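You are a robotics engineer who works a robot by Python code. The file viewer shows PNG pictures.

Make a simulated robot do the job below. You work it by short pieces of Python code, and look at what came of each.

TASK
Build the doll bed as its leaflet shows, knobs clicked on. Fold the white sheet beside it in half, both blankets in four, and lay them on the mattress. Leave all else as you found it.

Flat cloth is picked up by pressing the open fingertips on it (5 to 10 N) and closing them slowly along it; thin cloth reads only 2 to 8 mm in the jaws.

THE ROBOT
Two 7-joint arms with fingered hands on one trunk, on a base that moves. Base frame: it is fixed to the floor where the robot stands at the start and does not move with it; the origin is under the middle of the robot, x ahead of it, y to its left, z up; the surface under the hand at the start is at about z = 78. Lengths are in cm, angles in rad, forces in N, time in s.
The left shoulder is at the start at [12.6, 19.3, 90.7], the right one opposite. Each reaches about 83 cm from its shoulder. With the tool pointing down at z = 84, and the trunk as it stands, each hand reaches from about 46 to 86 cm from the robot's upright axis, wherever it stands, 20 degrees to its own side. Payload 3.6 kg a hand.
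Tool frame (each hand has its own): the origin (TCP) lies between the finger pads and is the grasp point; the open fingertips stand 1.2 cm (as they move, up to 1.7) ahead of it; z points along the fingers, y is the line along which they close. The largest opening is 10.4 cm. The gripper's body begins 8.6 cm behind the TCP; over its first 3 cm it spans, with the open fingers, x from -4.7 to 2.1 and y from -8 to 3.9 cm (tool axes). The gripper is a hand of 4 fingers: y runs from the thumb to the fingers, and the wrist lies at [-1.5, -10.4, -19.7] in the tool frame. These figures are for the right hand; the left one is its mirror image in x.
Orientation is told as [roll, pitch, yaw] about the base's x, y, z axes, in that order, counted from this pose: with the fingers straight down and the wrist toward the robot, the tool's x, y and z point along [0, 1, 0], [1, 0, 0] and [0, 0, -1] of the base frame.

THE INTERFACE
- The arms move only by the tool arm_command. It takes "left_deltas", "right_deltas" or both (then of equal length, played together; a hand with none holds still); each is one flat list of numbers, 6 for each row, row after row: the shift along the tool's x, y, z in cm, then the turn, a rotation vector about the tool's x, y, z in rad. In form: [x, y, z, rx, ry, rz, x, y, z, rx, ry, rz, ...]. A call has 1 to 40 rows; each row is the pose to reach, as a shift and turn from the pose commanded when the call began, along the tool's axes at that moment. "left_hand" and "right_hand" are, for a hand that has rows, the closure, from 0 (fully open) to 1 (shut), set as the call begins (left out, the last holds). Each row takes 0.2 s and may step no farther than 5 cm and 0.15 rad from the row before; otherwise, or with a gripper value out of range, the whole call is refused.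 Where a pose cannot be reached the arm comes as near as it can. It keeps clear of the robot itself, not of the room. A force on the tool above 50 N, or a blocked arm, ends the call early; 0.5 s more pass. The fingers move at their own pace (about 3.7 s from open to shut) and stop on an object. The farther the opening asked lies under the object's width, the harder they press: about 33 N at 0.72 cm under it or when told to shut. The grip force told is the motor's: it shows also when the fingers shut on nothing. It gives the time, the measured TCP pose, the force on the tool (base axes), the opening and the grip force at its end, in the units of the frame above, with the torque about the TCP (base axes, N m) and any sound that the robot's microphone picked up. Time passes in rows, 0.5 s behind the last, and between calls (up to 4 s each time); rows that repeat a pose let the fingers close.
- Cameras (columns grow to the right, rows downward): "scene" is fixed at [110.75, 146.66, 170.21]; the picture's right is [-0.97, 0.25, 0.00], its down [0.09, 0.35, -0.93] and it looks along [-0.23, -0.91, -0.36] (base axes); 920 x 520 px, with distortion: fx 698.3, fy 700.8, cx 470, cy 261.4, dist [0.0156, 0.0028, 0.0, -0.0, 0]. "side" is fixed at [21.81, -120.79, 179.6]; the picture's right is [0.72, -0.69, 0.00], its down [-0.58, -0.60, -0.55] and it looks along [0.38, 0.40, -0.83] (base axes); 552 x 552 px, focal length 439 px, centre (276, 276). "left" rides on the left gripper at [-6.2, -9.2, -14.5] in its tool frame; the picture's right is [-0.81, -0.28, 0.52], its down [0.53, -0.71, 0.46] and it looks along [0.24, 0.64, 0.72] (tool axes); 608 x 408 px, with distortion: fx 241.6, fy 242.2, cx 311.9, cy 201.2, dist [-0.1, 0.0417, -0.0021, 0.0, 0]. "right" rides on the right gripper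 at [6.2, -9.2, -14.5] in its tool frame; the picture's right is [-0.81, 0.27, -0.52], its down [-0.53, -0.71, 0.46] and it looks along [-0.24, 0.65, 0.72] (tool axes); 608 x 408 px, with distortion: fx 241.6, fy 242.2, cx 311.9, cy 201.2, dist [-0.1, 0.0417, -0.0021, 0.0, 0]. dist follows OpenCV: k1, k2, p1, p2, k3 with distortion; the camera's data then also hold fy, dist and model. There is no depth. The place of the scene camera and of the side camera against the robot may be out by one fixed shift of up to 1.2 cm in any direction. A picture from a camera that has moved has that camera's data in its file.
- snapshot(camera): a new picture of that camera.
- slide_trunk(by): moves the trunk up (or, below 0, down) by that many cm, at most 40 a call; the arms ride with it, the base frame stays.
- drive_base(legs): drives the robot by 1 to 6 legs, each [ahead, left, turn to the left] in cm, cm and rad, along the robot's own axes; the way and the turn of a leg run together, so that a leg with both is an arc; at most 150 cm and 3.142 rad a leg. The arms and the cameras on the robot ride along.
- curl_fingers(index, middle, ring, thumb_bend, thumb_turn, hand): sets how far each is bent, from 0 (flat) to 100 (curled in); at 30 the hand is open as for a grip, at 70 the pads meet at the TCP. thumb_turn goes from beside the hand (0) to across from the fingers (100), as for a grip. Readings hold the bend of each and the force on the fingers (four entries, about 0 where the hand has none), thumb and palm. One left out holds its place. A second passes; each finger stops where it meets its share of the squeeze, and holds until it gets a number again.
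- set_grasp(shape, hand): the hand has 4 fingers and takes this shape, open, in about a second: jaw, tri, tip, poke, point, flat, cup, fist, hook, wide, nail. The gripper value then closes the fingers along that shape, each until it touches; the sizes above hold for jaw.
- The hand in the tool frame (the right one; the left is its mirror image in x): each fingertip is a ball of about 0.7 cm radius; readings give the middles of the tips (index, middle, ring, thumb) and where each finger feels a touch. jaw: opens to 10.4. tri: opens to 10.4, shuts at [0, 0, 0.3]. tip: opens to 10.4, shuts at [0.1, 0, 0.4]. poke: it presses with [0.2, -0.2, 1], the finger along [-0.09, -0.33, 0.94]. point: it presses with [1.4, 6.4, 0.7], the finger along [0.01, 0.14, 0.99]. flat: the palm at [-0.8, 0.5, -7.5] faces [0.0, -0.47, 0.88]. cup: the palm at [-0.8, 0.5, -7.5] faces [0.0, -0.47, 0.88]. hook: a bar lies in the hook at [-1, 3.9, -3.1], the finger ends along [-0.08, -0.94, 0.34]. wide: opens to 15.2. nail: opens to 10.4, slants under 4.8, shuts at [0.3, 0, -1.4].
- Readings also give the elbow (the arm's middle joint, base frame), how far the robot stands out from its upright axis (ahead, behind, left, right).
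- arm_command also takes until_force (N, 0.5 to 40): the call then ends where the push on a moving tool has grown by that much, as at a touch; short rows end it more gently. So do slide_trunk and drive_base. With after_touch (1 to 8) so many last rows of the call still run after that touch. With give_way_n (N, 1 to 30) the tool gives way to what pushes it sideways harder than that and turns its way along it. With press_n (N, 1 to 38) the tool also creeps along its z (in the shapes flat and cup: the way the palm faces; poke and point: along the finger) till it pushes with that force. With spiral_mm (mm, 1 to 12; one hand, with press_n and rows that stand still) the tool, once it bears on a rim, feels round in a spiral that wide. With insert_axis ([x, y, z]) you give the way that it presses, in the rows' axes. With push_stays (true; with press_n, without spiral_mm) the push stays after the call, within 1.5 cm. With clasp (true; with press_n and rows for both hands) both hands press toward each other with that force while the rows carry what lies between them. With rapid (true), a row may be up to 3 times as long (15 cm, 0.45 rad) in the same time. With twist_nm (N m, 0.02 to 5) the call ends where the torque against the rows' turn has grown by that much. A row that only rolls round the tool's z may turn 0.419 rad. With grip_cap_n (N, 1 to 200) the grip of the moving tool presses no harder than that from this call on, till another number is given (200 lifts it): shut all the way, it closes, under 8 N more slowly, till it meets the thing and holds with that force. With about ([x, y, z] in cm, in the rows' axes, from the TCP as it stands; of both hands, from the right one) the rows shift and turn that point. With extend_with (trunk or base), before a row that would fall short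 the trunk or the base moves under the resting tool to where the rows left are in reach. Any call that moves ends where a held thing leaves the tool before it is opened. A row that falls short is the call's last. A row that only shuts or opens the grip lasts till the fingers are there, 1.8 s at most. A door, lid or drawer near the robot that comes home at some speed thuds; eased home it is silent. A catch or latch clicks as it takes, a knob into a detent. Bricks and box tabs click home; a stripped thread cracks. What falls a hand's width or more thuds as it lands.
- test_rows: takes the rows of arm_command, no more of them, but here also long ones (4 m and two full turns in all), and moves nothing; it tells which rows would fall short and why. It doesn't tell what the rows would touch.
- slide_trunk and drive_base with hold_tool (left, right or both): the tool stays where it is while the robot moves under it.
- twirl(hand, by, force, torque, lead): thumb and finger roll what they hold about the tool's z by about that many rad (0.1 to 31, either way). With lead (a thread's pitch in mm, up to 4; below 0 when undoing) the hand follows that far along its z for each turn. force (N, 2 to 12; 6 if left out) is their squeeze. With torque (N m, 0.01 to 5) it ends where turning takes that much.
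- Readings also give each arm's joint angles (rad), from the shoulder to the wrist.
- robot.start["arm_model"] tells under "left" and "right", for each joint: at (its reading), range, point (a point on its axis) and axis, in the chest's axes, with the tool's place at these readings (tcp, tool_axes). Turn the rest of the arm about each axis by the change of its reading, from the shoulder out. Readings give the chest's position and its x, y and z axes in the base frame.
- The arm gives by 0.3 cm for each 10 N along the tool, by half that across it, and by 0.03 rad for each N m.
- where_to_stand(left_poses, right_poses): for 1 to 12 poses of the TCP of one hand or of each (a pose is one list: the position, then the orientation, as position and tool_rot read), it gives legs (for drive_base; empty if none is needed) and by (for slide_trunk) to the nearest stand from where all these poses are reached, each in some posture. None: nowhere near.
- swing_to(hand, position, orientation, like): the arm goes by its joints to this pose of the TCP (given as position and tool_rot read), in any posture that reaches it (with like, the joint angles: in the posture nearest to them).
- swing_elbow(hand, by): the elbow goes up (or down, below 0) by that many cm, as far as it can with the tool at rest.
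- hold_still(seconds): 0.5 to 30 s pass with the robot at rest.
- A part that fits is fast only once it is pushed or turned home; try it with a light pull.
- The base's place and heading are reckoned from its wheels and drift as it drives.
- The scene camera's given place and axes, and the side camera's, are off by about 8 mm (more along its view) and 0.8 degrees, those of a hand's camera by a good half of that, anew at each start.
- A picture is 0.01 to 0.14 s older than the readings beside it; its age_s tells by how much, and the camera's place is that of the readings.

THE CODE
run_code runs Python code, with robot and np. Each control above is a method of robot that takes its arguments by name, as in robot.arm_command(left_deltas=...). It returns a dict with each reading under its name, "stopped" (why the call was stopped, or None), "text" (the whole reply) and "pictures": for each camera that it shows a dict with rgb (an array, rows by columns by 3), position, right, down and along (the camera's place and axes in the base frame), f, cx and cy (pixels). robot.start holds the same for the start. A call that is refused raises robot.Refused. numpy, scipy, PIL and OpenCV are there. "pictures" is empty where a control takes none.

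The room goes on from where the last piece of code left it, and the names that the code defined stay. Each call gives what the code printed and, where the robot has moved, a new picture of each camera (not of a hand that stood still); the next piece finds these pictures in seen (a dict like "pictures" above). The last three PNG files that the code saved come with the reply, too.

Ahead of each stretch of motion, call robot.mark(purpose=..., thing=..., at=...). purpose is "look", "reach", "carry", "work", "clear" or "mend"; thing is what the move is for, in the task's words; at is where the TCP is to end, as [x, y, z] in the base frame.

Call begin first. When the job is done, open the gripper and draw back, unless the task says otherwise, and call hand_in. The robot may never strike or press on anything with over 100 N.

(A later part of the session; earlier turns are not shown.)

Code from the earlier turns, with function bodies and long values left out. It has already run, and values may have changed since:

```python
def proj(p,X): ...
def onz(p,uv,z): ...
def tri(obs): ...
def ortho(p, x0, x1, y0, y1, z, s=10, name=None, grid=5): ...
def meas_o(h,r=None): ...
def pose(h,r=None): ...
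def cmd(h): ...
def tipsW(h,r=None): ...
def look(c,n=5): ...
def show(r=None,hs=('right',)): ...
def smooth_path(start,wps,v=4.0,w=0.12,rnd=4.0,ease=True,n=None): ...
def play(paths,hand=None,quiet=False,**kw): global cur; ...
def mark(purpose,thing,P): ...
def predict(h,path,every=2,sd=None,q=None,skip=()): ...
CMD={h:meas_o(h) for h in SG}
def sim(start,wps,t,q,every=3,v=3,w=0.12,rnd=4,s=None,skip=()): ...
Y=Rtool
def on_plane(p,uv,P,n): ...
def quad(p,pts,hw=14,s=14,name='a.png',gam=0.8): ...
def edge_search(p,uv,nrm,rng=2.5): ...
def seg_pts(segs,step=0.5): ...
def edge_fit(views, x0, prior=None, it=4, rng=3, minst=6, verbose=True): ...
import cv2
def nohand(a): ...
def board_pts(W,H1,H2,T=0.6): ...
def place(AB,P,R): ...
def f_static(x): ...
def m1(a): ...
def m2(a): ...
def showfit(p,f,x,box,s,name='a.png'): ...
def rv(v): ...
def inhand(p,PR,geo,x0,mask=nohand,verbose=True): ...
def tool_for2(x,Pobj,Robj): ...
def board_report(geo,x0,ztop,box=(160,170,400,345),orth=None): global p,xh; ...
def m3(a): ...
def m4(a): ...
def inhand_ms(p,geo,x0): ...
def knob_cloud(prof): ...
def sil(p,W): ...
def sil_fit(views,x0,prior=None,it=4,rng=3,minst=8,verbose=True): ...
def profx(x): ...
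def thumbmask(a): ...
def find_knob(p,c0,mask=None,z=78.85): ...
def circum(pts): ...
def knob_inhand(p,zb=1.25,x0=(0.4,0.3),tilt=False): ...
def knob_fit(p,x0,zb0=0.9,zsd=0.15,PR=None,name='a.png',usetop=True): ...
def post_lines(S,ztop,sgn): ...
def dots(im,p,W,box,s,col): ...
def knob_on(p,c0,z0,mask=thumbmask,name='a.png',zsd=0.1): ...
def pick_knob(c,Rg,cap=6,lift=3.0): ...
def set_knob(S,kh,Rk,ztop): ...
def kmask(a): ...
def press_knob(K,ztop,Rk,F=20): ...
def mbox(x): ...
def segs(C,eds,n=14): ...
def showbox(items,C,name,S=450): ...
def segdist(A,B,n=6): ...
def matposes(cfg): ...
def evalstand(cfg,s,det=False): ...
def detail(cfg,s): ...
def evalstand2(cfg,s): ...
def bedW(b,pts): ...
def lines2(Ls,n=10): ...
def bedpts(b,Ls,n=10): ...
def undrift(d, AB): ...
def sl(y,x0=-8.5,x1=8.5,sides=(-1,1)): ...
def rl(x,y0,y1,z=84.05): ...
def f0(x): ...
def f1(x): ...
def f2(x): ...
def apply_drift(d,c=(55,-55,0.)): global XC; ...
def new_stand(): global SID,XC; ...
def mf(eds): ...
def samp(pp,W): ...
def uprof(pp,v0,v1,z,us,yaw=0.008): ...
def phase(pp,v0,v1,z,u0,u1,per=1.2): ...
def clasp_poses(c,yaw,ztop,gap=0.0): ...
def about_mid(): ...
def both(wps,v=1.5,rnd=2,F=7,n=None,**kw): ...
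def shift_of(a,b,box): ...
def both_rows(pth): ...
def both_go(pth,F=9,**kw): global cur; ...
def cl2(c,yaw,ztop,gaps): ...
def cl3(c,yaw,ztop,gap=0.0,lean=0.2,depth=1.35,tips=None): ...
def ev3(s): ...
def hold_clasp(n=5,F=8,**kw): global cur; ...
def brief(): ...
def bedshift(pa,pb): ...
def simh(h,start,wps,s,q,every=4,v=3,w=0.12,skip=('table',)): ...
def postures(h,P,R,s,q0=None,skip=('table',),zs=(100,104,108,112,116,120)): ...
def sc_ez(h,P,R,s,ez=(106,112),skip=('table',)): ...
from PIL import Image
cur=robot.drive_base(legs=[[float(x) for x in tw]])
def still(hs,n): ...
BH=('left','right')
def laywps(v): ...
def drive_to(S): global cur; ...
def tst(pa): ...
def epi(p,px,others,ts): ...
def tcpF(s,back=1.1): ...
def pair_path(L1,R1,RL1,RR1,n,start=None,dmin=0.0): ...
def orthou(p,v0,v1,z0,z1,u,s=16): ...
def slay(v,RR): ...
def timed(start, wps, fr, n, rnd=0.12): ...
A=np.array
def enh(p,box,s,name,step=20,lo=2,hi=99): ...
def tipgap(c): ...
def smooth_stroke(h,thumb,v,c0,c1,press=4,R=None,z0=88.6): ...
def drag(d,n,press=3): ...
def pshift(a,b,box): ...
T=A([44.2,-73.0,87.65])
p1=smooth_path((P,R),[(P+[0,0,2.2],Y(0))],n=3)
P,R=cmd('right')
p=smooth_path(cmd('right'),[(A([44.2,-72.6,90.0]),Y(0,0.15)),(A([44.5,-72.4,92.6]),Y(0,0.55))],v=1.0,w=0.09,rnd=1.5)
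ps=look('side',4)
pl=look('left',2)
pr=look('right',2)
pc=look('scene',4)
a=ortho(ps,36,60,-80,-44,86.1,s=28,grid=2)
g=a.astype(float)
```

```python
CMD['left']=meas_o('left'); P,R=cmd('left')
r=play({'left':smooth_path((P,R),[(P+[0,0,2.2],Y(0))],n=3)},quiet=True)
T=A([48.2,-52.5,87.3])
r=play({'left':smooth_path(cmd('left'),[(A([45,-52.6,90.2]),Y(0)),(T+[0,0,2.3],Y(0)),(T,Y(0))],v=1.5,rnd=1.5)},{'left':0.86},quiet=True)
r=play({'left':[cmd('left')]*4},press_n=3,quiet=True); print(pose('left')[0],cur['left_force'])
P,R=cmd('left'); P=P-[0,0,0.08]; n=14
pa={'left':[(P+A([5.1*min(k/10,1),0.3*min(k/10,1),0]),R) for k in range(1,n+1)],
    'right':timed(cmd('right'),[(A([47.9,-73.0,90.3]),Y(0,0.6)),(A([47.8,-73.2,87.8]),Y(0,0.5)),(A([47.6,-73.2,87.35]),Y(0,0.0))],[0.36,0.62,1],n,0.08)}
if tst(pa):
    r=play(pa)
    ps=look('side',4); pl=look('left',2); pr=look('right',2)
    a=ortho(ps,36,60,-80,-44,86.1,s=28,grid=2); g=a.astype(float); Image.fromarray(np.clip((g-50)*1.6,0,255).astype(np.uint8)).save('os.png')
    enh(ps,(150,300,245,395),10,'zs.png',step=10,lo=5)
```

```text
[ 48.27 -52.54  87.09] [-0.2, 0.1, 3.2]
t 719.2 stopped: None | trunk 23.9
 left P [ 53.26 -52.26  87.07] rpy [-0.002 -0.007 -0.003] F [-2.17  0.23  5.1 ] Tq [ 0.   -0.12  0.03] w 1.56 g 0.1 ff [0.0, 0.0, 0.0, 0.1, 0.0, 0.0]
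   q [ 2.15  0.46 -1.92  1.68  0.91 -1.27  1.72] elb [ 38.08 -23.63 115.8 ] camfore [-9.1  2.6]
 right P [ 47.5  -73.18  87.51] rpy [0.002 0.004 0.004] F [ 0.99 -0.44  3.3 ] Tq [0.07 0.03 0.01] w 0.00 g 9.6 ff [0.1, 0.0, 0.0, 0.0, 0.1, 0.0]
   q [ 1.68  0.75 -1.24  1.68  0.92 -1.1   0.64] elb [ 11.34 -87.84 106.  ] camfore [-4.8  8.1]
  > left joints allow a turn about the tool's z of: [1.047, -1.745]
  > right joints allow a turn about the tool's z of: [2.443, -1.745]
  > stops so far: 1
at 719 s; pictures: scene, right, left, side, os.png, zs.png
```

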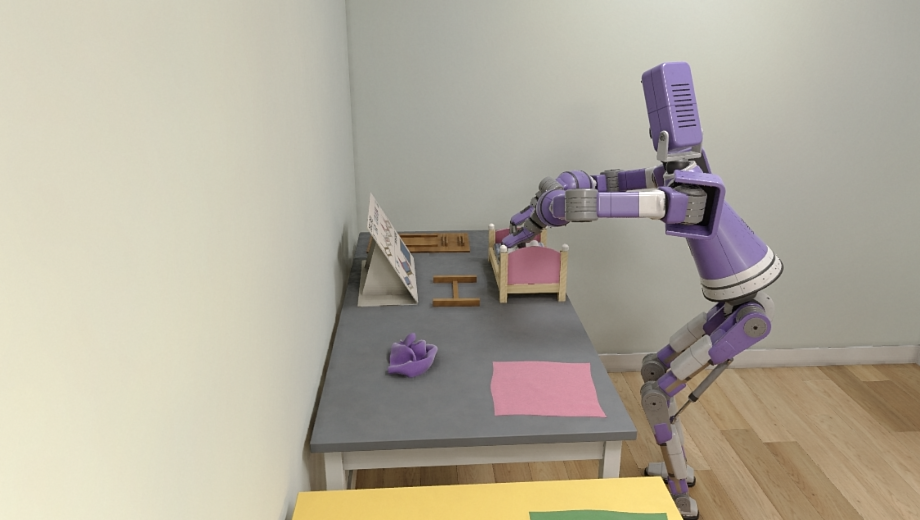

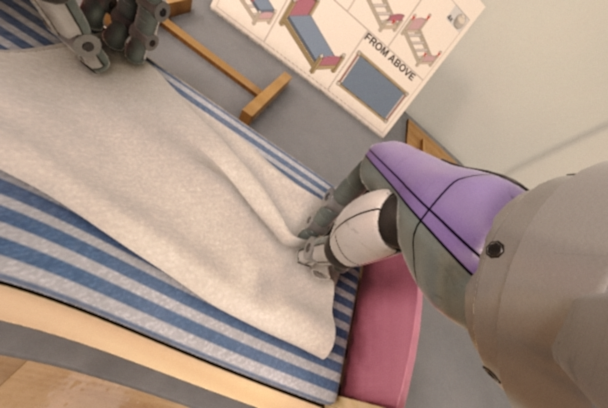

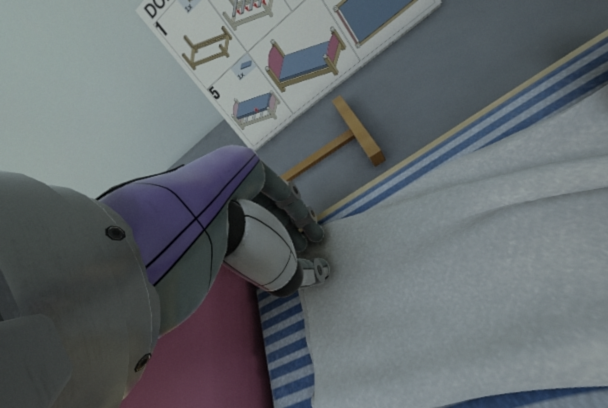

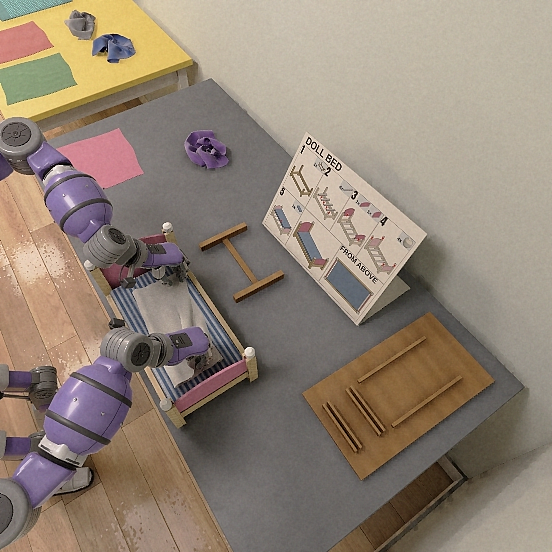

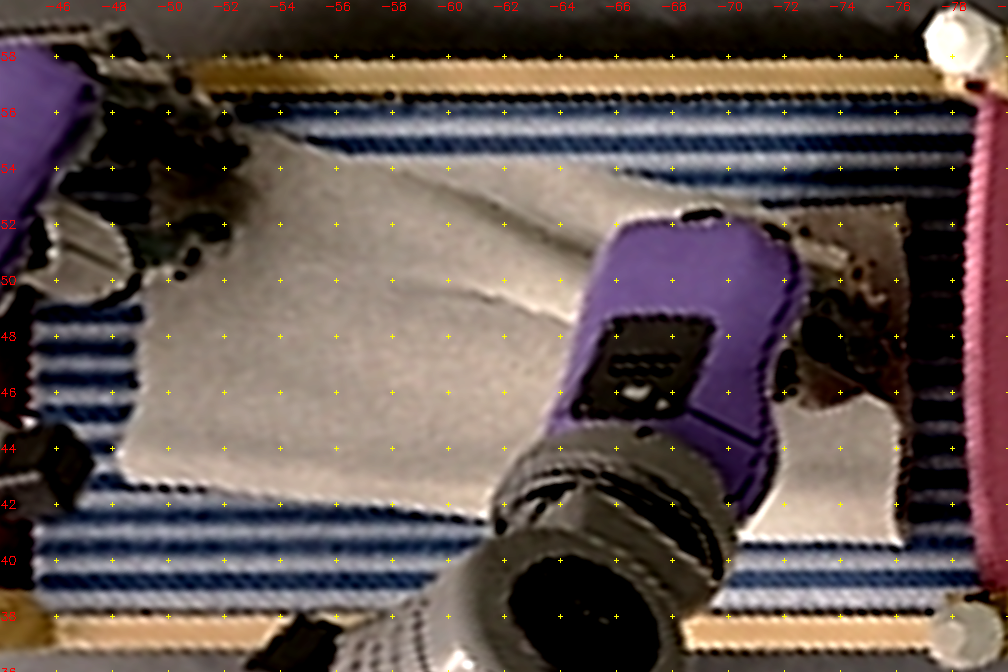

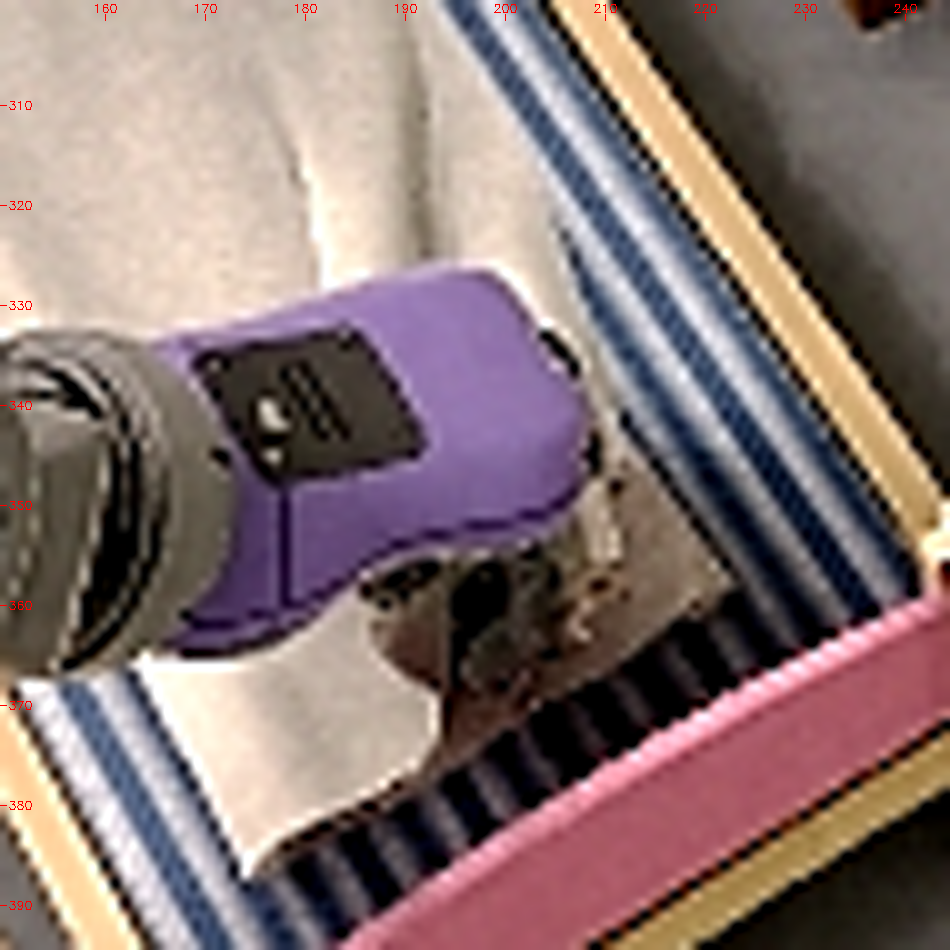

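```python
CMD['right']=meas_o('right'); P,R=cmd('right'); n=9
r=play({'right':[(P+A([2.3*k/n,0,0]),R) for k in range(1,n+1)]},{'right':0.55},press_n=3.2)
print(np.round(tipsW('right'),1).tolist())
ps=look('side',4); pr=look('right',2)
enh(ps,(150,300,245,395),10,'zs.png',step=10,lo=5); enh(pr,(180,130,400,370),4.5,'zr.png',lo=5)
```

```text
t 721.7 stopped: None | trunk 23.9
 right P [ 49.83 -73.24  87.1 ] rpy [0.002 0.002 0.004] F [-0.36 -0.27  2.2 ] Tq [0.06 0.09 0.02] w 4.59 g 0.1 ff [0.1, 0.0, 0.1, 0.1, 0.0, 0.0]
   q [ 1.69  0.69 -1.24  1.57  0.93 -1.08  0.59] elb [ 13.04 -86.54 105.7 ] camfore [-4.6  8.3]
  > right joints allow a turn about the tool's z of: [2.094, -1.396]
  > stops so far: 1
[[52.8, -72.6, 86.7], [52.9, -74.3, 86.7], [53.0, -76.0, 87.0], [46.6, -73.2, 86.7]]
at 722 s; pictures: scene, right, side, zs.png, zr.png
```

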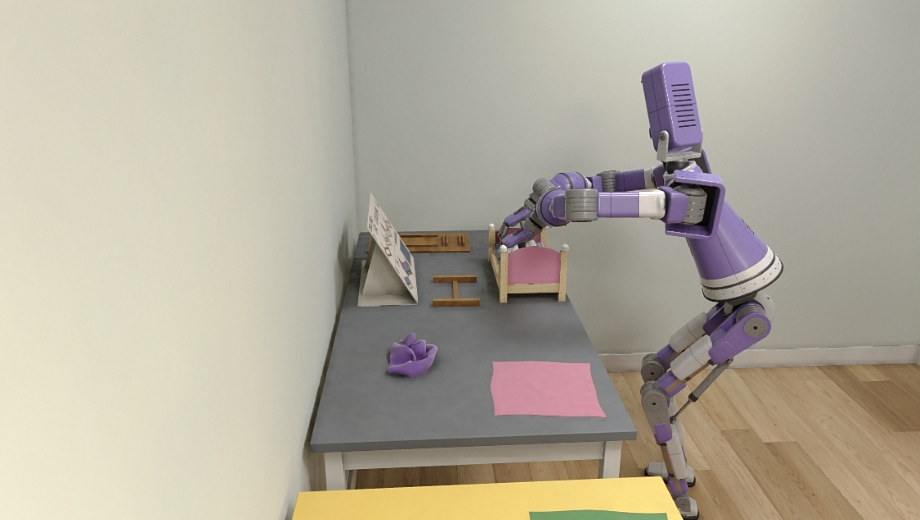

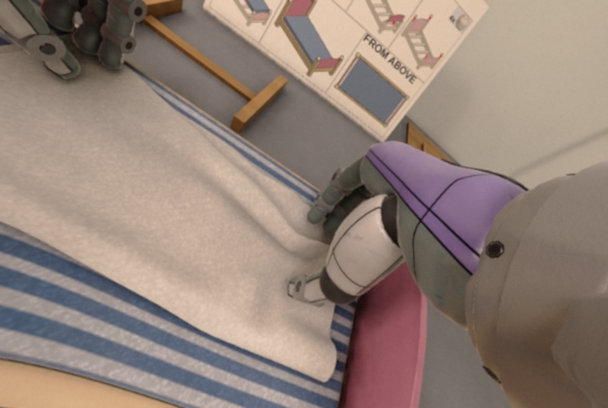

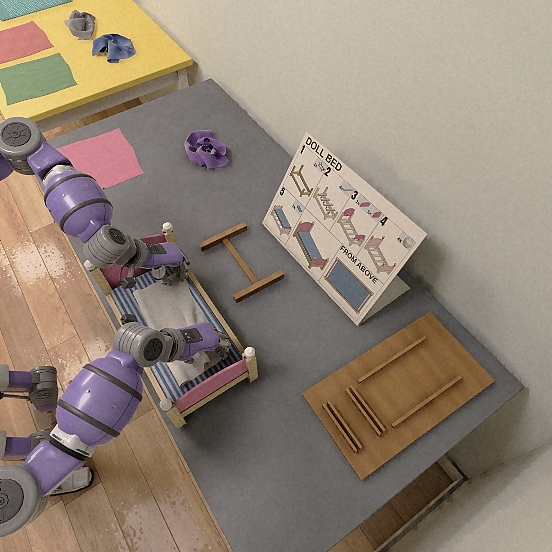

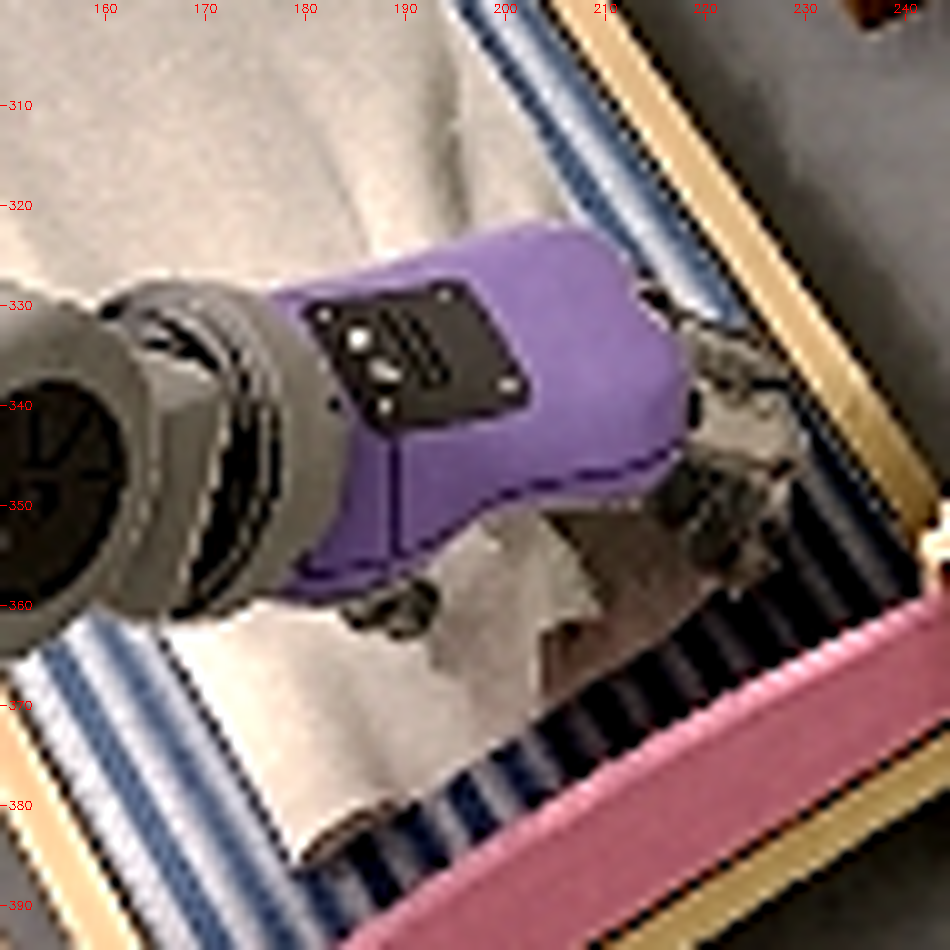

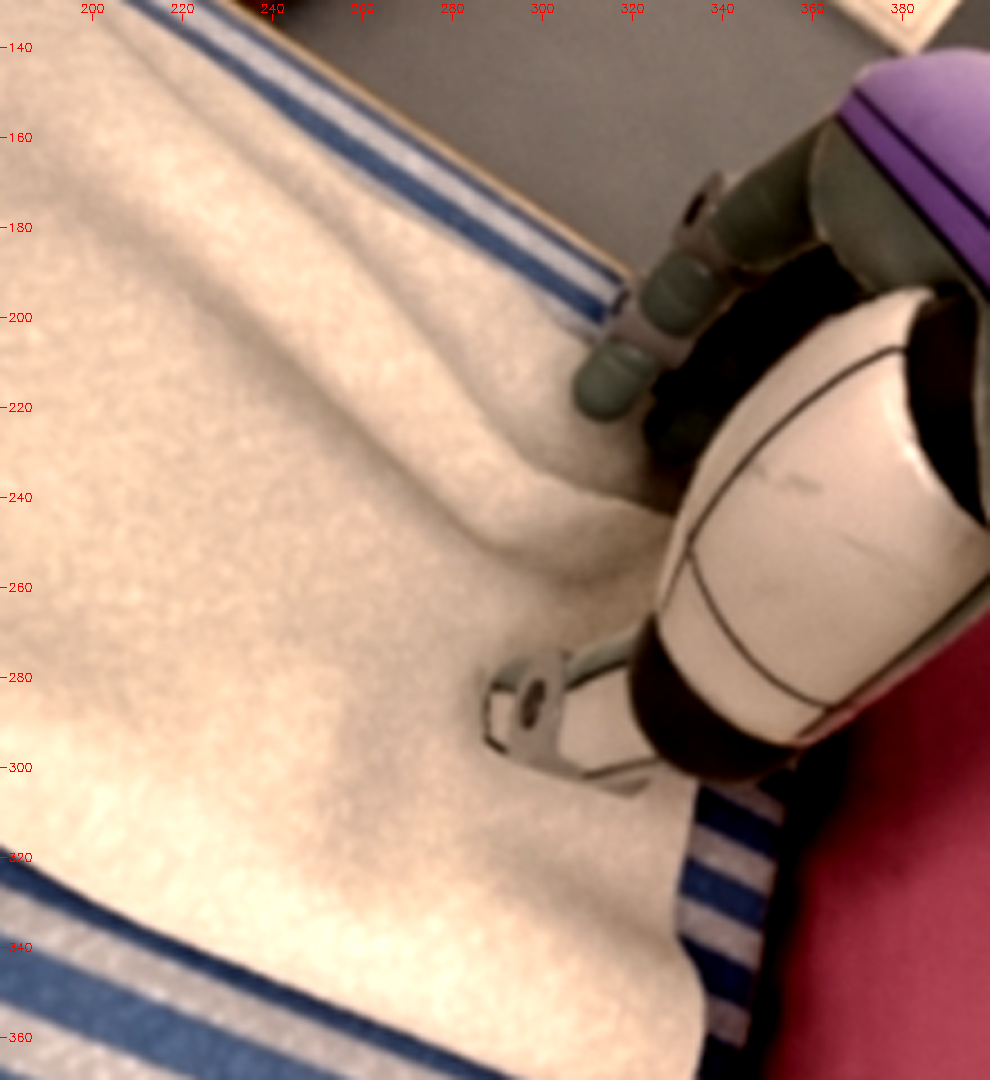

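```python
for h in BH: CMD[h]=meas_o(h)
pa={'left':smooth_path(cmd('left'),[(pose('left')[0]+[0,0,4],Y(0)),(A([54,-54,101.]),Y(0))],v=2.2,rnd=3,n=9),
    'right':smooth_path(cmd('right'),[(pose('right')[0]+[0,0,4],Y(0)),(A([51,-76,101.]),Y(0))],v=2.2,rnd=3,n=9)}
r=play(pa)
ps=look('side',8); pl=look('left',4); pr=look('right',4); pc=look('scene',8)
a=enh(ps,(170,325,235,392),10,None,step=10,lo=15); b=enh(pc,(495,228,545,258),13,None,step=5,lo=5)
Image.fromarray(np.vstack([a,b])).save('zs.png')
enh(pr,(120,190,300,400),5,'zr.png',lo=25); enh(pl,(430,150,608,300),5.5,'zl.png',lo=25)
```

```text
t 724.0 stopped: None | trunk 23.9
 left P [ 54.11 -53.92 100.71] rpy [0.    0.003 0.005] F [-0.46 -0.28 -0.2 ] Tq [ 0.03 -0.07  0.02] w 1.47 g 0.0 ff [0.0, 0.1, 0.0, 0.0, 0.0, 0.0]
   q [ 2.37  0.43 -1.78  1.6   1.18 -1.42  1.53] elb [ 37.19 -24.39 122.5 ] camfore [-8.3  4.5]
 right P [ 51.05 -75.92 100.91] rpy [ 0.002  0.003 -0.005] F [-0.13  0.18  0.8 ] Tq [-0.02  0.04 -0.03] w 4.65 g 0.0 ff [0.0, 0.0, 0.0, 0.0, 0.1, 0.0]
   q [ 1.93  0.68 -1.14  1.49  1.14 -1.31  0.45] elb [ 14.72 -86.87 112.  ] camfore [-2.7  9.1]
  > left joints allow a turn about the tool's z of: [2.269, -1.396]
  > right joints allow a turn about the tool's z of: [1.92, -1.222]
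  > stops so far: 1
at 724 s; pictures: scene, right, left, side, zs.png, zr.png, zl.png
```

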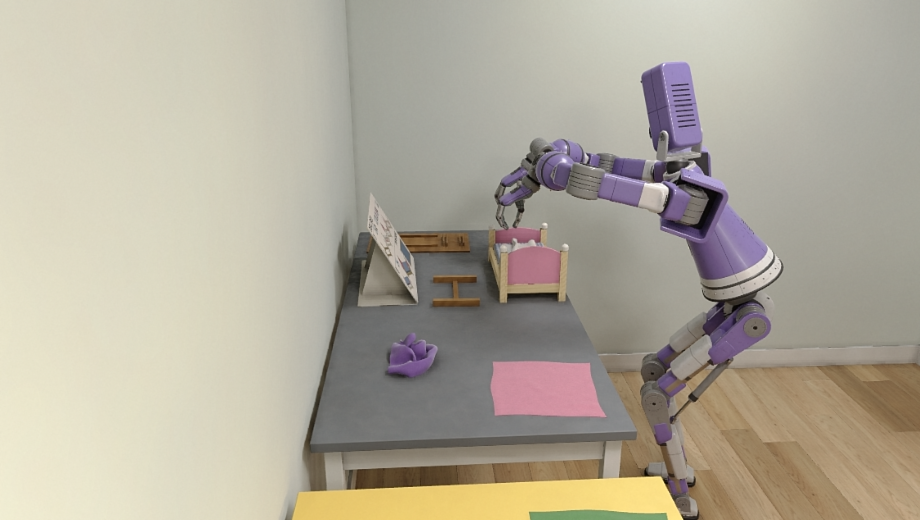

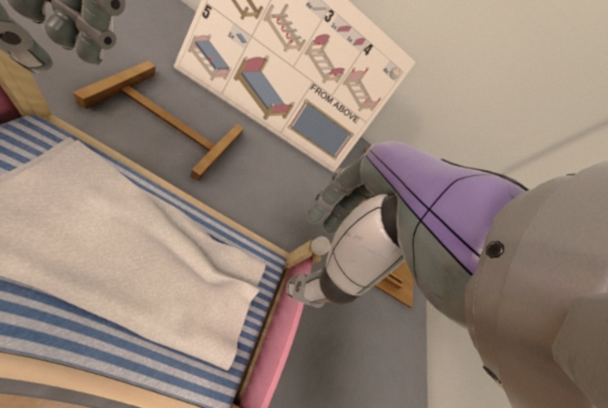

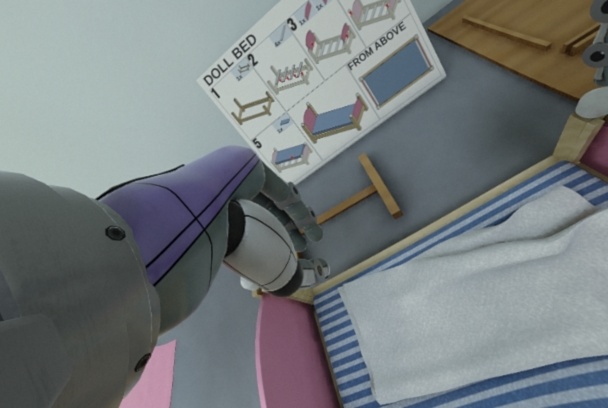

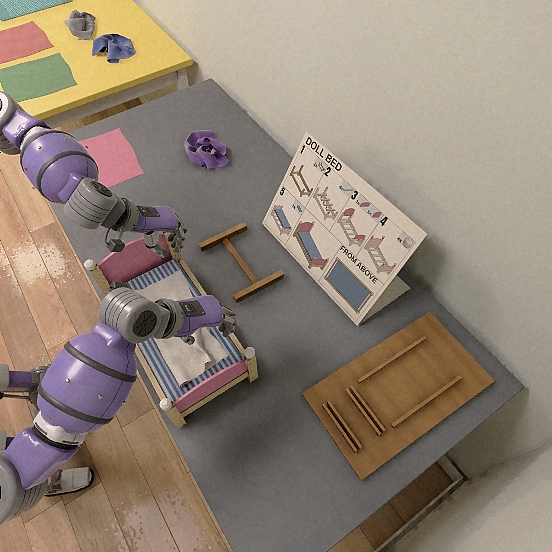

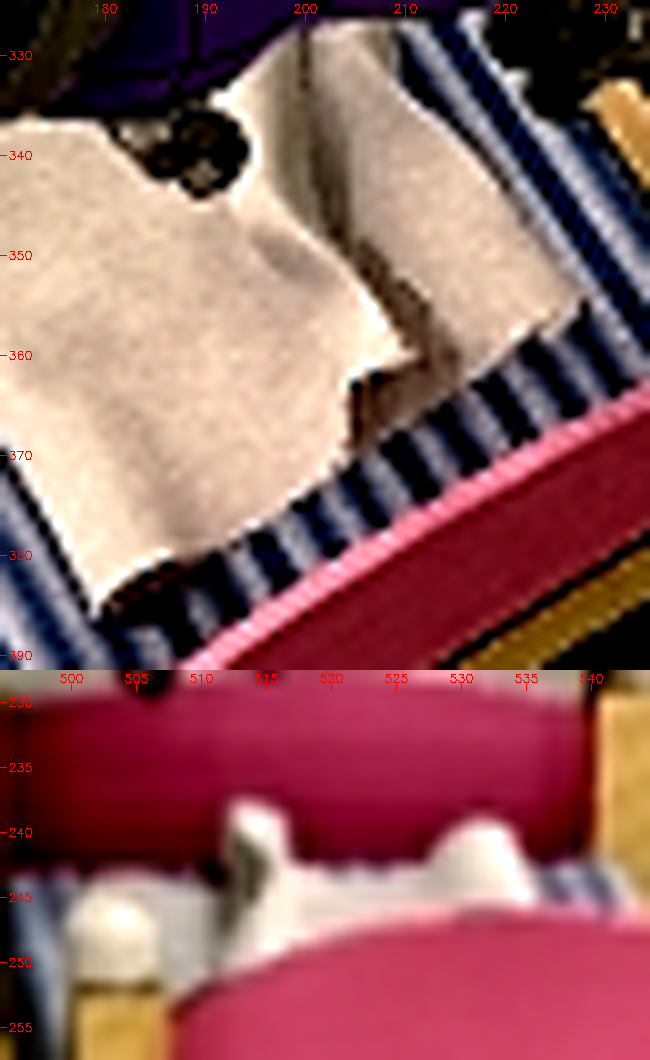

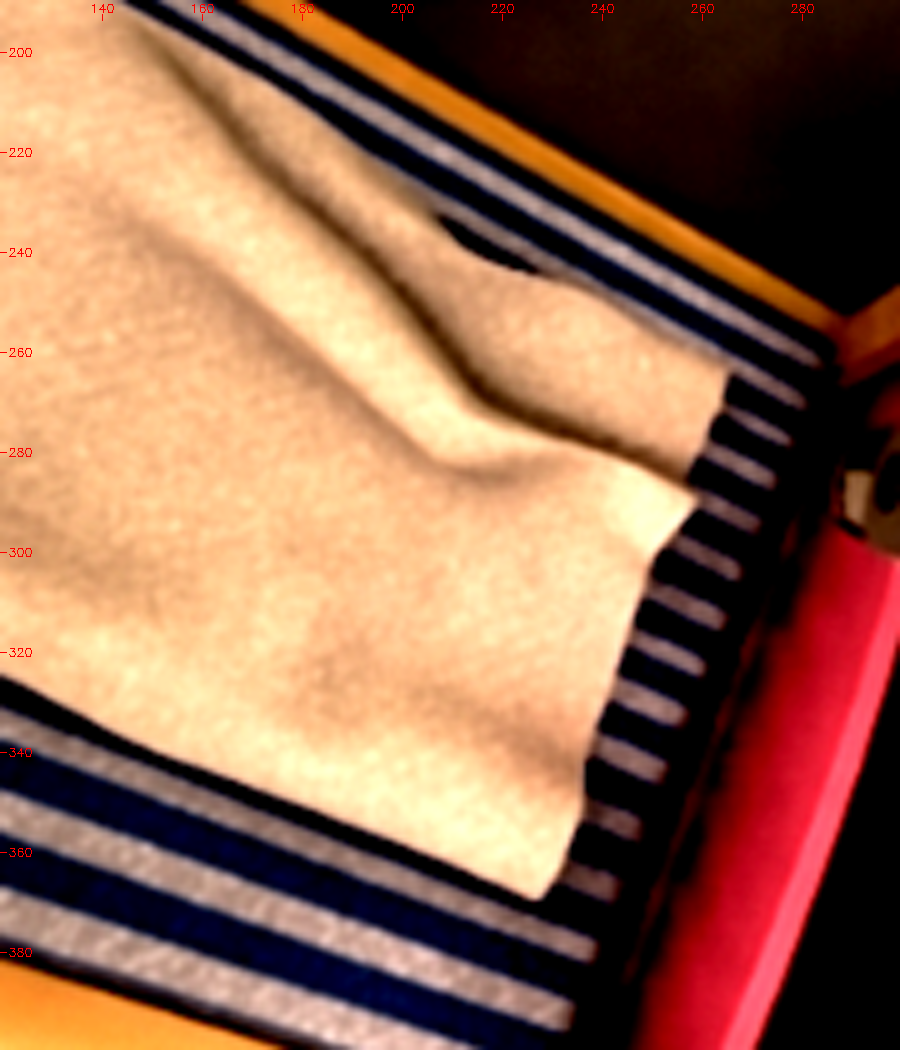

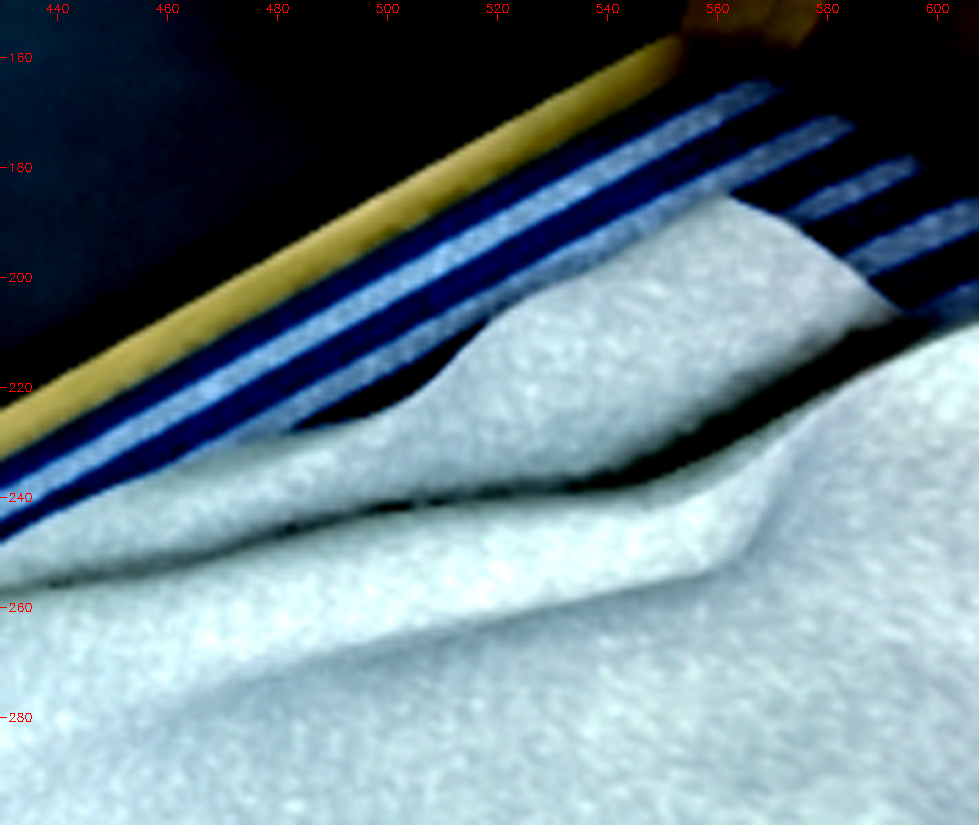

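```python
print('tip',tri([(ps,(210.6,360)),(pr,(259,290))]),proj(pc,tri([(ps,(210.6,360)),(pr,(259,290))])[0]))
print('kink',tri([(ps,(204.6,362.5)),(pr,(250,300))]))
print('foot',tri([(ps,(204,370)),(pr,(246,311))]))
print('fold',tri([(ps,(179.3,385.5)),(pr,(228,369))]))
print('bottom corner',tri([(pl,(561,185)),(pr,(265,264.5))]))
print('crest',tri([(pl,(560,240)),(pr,(218,272))]))
def raw(p,box,s,g=1.0,lo=0,hi=255):
    x0,y0,x1,y1=box; im=np.clip((p['rgb'][y0:y1,x0:x1].astype(np.float32)-lo)/(hi-lo),0,1)**g*255
    return cv2.resize(im,None,fx=s,fy=s,interpolation=cv2.INTER_LANCZOS4).clip(0,255).astype(np.uint8)
ps=look('side',24); pc=look('scene',24)
Image.fromarray(np.vstack([raw(ps,(190,340,230,376),20,0.7,20,190),raw(pc,(500,232,525,254),32,0.9,40,220)])).save('zs.png')
print(ps['position'],pc['position'])
```

```text
tip (array([ 49.97, -76.4 ,  88.98]), [array([ 0.1, -0.1]), array([-0.1,  0.3])]) [[512.2  236.23]]
kink (array([ 48.65, -76.01,  88.6 ]), [array([ 0.2, -0.2]), array([-0.1,  0.5])])
foot (array([ 47.85, -76.6 ,  86.56]), [array([ 0.2, -0.2]), array([-0.1,  0.5])])
fold (array([ 41.84, -77.08,  87.45]), [array([ 0.8, -0.5]), array([-0.9,  2.2])])
bottom corner (array([ 54.36, -76.6 ,  85.76]), [array([0. , 0.1]), array([ 0., -0.])])
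crest (array([ 49.51, -71.35,  88.91]), [array([-0.9, -2.5]), array([-1.7,  1.3])])
[  41.34 -115.23  179.23] [ 83.48 163.56 170.01]
at 724 s; pictures: zs.png
```

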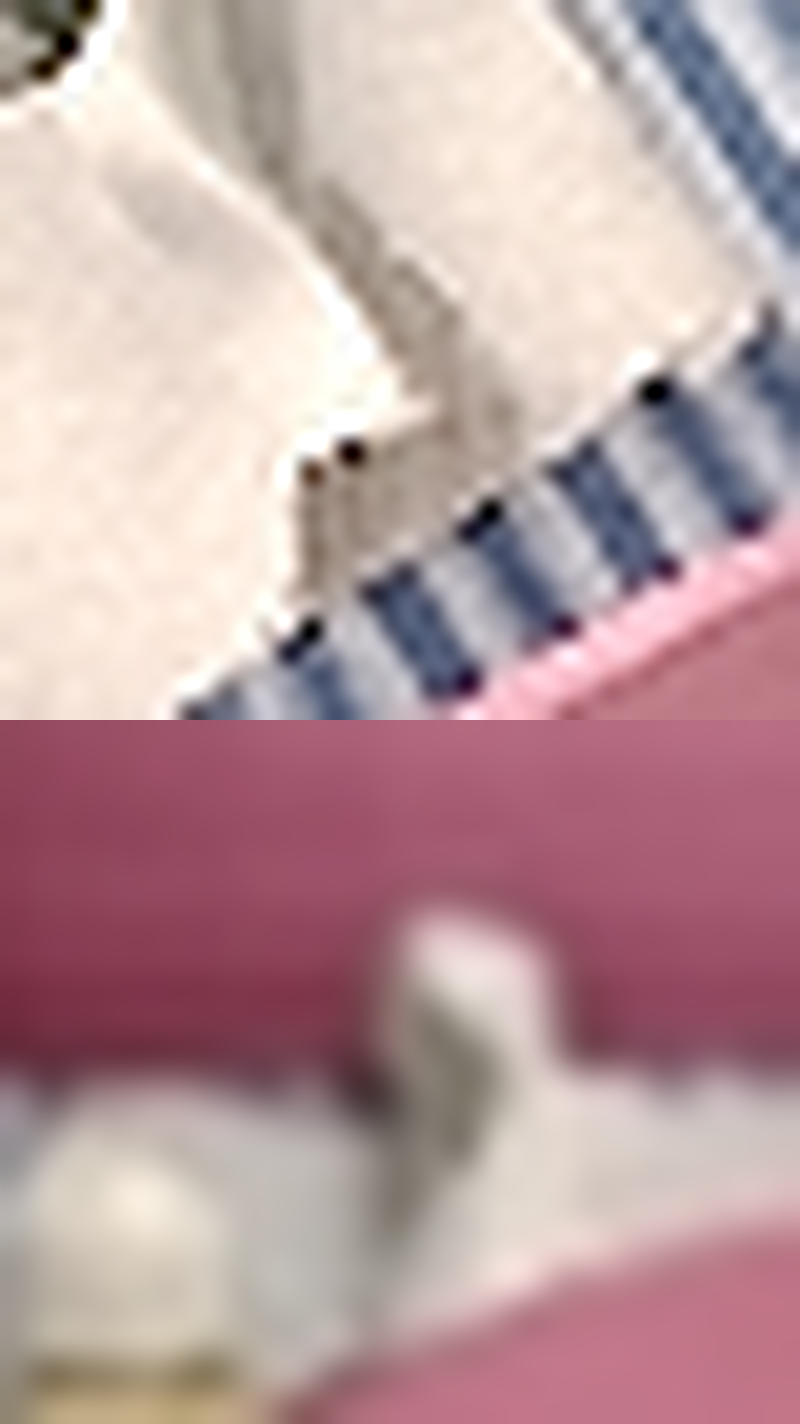

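```python
CMD['right']=meas_o('right'); Rf=Y(0,-0.18); off=Rf@A([-0.25,3.07,0.42])   # between index and middle tip
F=lambda u,z,v=-74.4: A([u,v,z])-off
p=smooth_path(cmd('right'),[(F(52.6,92.0),Rf),(F(52.2,88.7),Rf),(F(49.6,88.3),Rf),(F(49.3,87.25),Rf)],v=1.3,rnd=0.8,n=20)
predict('right',p,every=30,skip=('table','bed'))
if tst({'right':p}):
    r=play({'right':p},quiet=True)
    r=play({'right':[cmd('right')]*4},press_n=3); print(np.round(tipsW('right'),1).tolist())
    ps=look('side',6); pr=look('right',2); pl=look('left',2)
    Image.fromarray(raw(ps,(170,325,240,392),14,0.7,10,190)).save('zs.png'); enh(pr,(180,130,400,370),4.5,'zr.png',lo=5)
```

```text
0 [ 51.03 -75.9  100.79] [ 1.89  0.67 -1.14  1.46  1.14 -1.3   0.43] elb [ 14.46 -86.33 112.18] room 17.5 self 11.1 dq 0.03 cam [-2.6  9.1]
19 [ 46.35 -74.15  88.21] [ 1.63  0.67 -1.11  1.54  1.03 -1.32  0.47] elb [ 12.83 -85.93 105.58] room 6.2 self 11.5 dq 0.00 cam [-2.8  9. ]
t 729.4 stopped: None | trunk 23.8
 right P [ 46.37 -74.25  87.9 ] rpy [-0.002  0.178 -0.005] F [ 0.25 -0.26  0.8 ] Tq [0.05 0.07 0.  ] w 4.65 g 0.1 ff [0.0, 0.0, 0.0, 0.0, 0.1, 0.1]
   q [ 1.74  0.7  -1.23  1.57  1.07 -1.26  0.53] elb [ 13.03 -87.05 107.  ] camfore [-3.5  8.8]
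  > left_mean force: [-0.48, -0.15, -0.24]
  > right_mean force: [0.19, -0.09, 0.88]
  > right joints allow a turn about the tool's z of: [2.094, -1.396]
  > stops so far: 1
[[49.4, -73.7, 86.9], [49.3, -75.4, 86.9], [49.4, -77.0, 87.3], [43.1, -74.2, 88.1]]
at 730 s; pictures: scene, right, side, zs.png, zr.png
```

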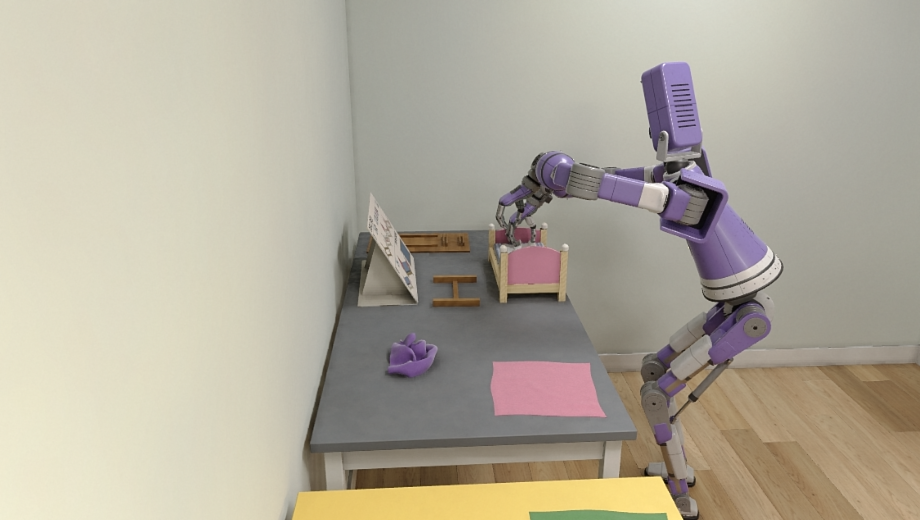

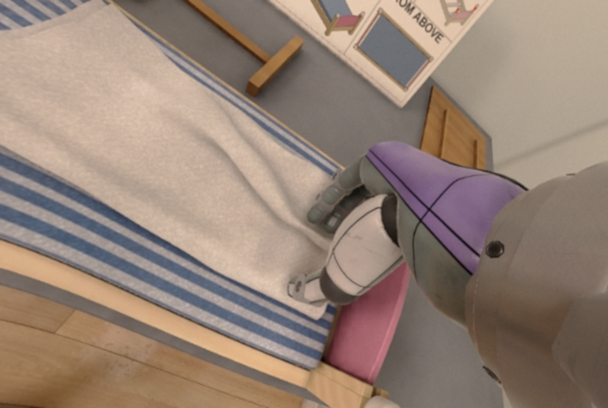

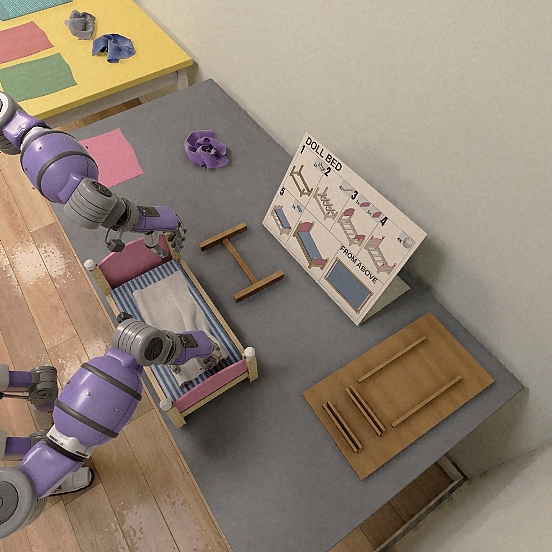

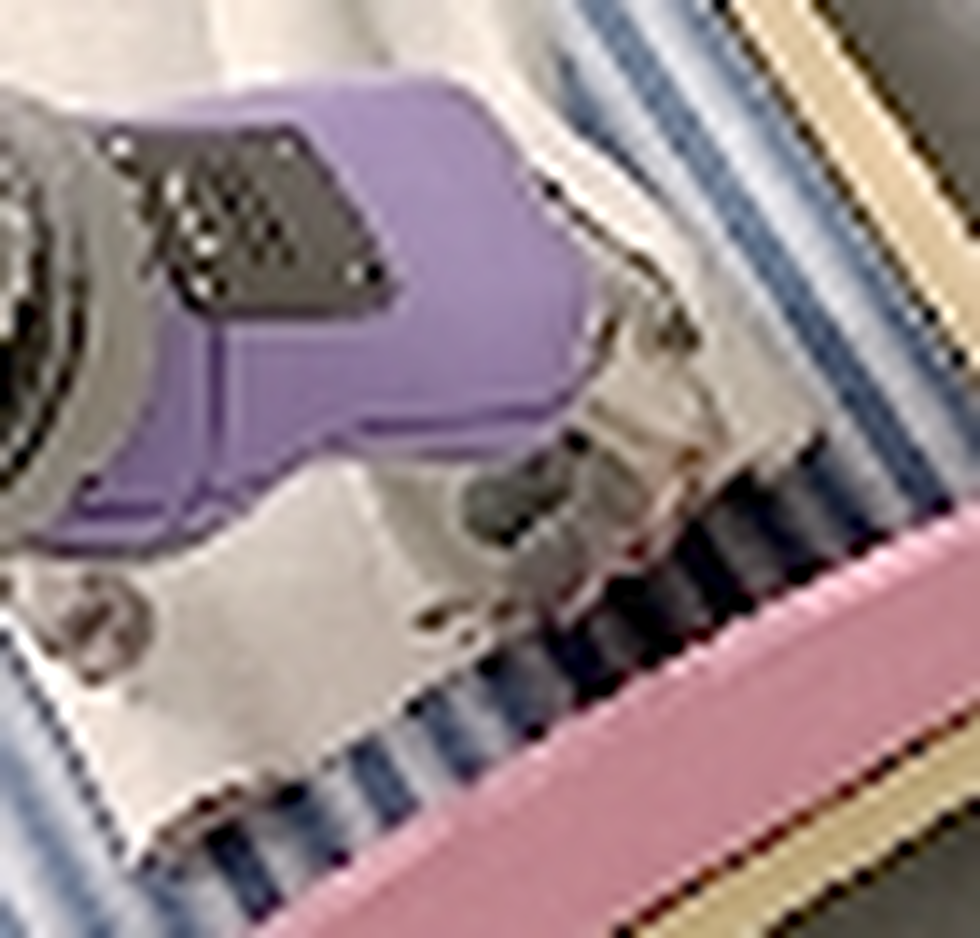

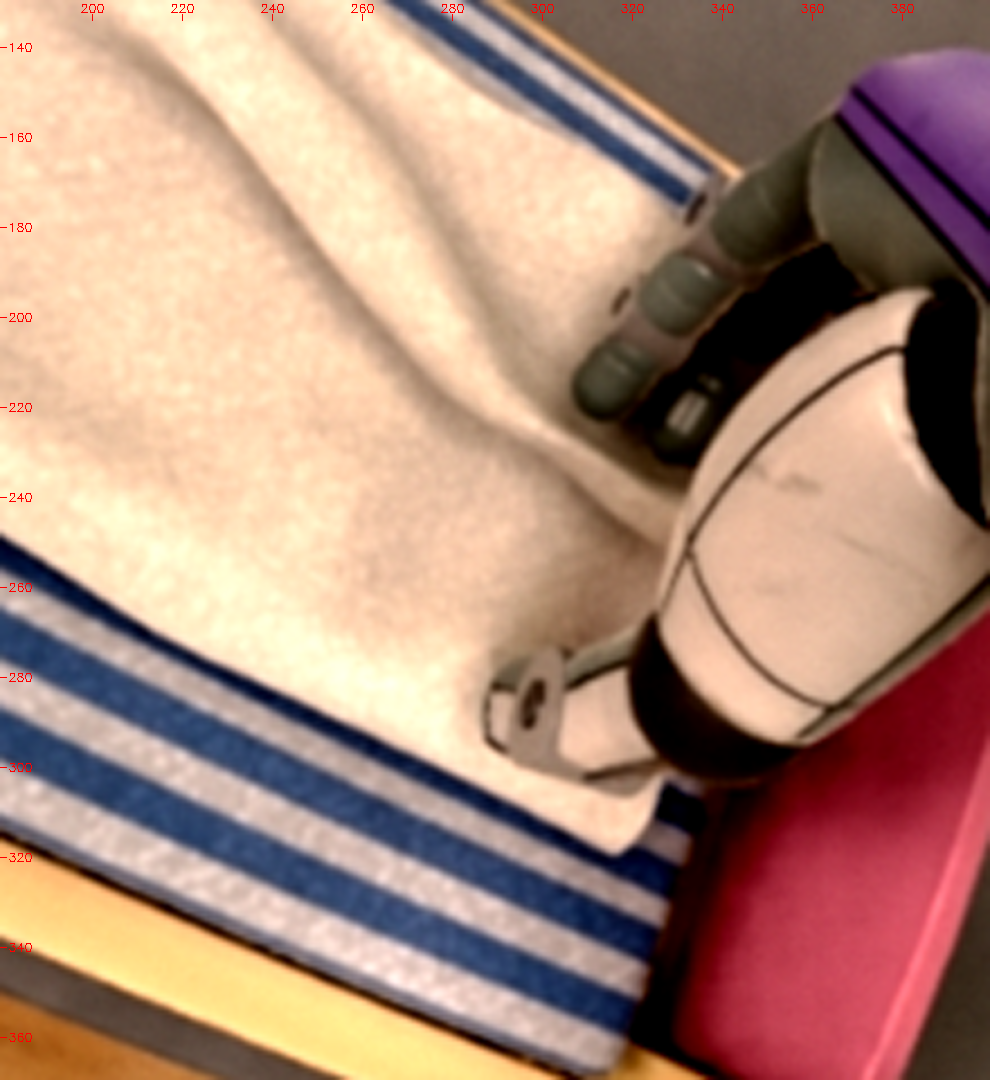

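```python
import inspect
show()
print(cur.keys())
```

```text
t 729.4 stopped: None | trunk 23.8
 right P [ 46.37 -74.25  87.9 ] rpy [-0.002  0.178 -0.005] F [ 0.25 -0.26  0.8 ] Tq [0.05 0.07 0.  ] w 4.65 g 0.1 ff [0.0, 0.0, 0.0, 0.0, 0.1, 0.1]
   q [ 1.74  0.7  -1.23  1.57  1.07 -1.26  0.53] elb [ 13.03 -87.05 107.  ] camfore [-3.5  8.8]
  > left_mean force: [-0.48, -0.15, -0.24]
  > right_mean force: [0.19, -0.09, 0.88]
  > right joints allow a turn about the tool's z of: [2.094, -1.396]
  > stops so far: 1
dict_keys(['stopped', 'text', 't', 'left_position', 'left_tool_rot', 'left_force', 'left_mean force', 'left_torque', 'left_width', 'left_grip_force', 'left_shape', 'left_bend', 'left_finger forces', 'left_fingertips', 'left_joint angles', 'left_elbow', 'right_position', 'right_tool_rot', 'right_force', 'right_mean force', 'right_torque', 'right_width', 'right_grip_force', 'right_shape', 'right_bend', 'right_finger forces', 'right_fingertips', 'right_joint angles', 'right_elbow', "right joints allow a turn about the tool's z of", 'trunk travel left (down, up)', 'robot x, y, heading', 'stands out', 'chest position', 'chest axes', 'stops so far', 'pictures'])
at 730 s; pictures: none, as the robot has not moved
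```

```python
mark('work','white sheet',[49.7,-74.25,87.5])
r=play({'right':[cmd('right')]*4},press_n=3)
print(tipsW('right'))
```

```text
t 730.5 stopped: None | trunk 23.8
 right P [ 46.28 -74.23  87.71] rpy [-0.002  0.178 -0.005] F [ 0.35 -0.24  1.2 ] Tq [ 0.04  0.07 -0.01] w 4.65 g 0.1 ff [0.0, 0.1, 0.0, 0.1, 0.1, 0.0]
   q [ 1.73  0.71 -1.23  1.57  1.07 -1.26  0.53] elb [ 12.93 -87.07 106.9 ] camfore [-3.5  8.8]
  > left_mean force: [-0.48, -0.13, -0.25]
  > right_mean force: [0.25, -0.3, 1.0]
  > right joints allow a turn about the tool's z of: [2.094, -1.396]
  > stops so far: 1
[[ 49.33 -73.66  86.75]
 [ 49.23 -75.44  86.71]
 [ 49.34 -77.01  87.12]
 [ 43.02 -74.21  87.88]]
at 731 s; pictures: scene, side
```

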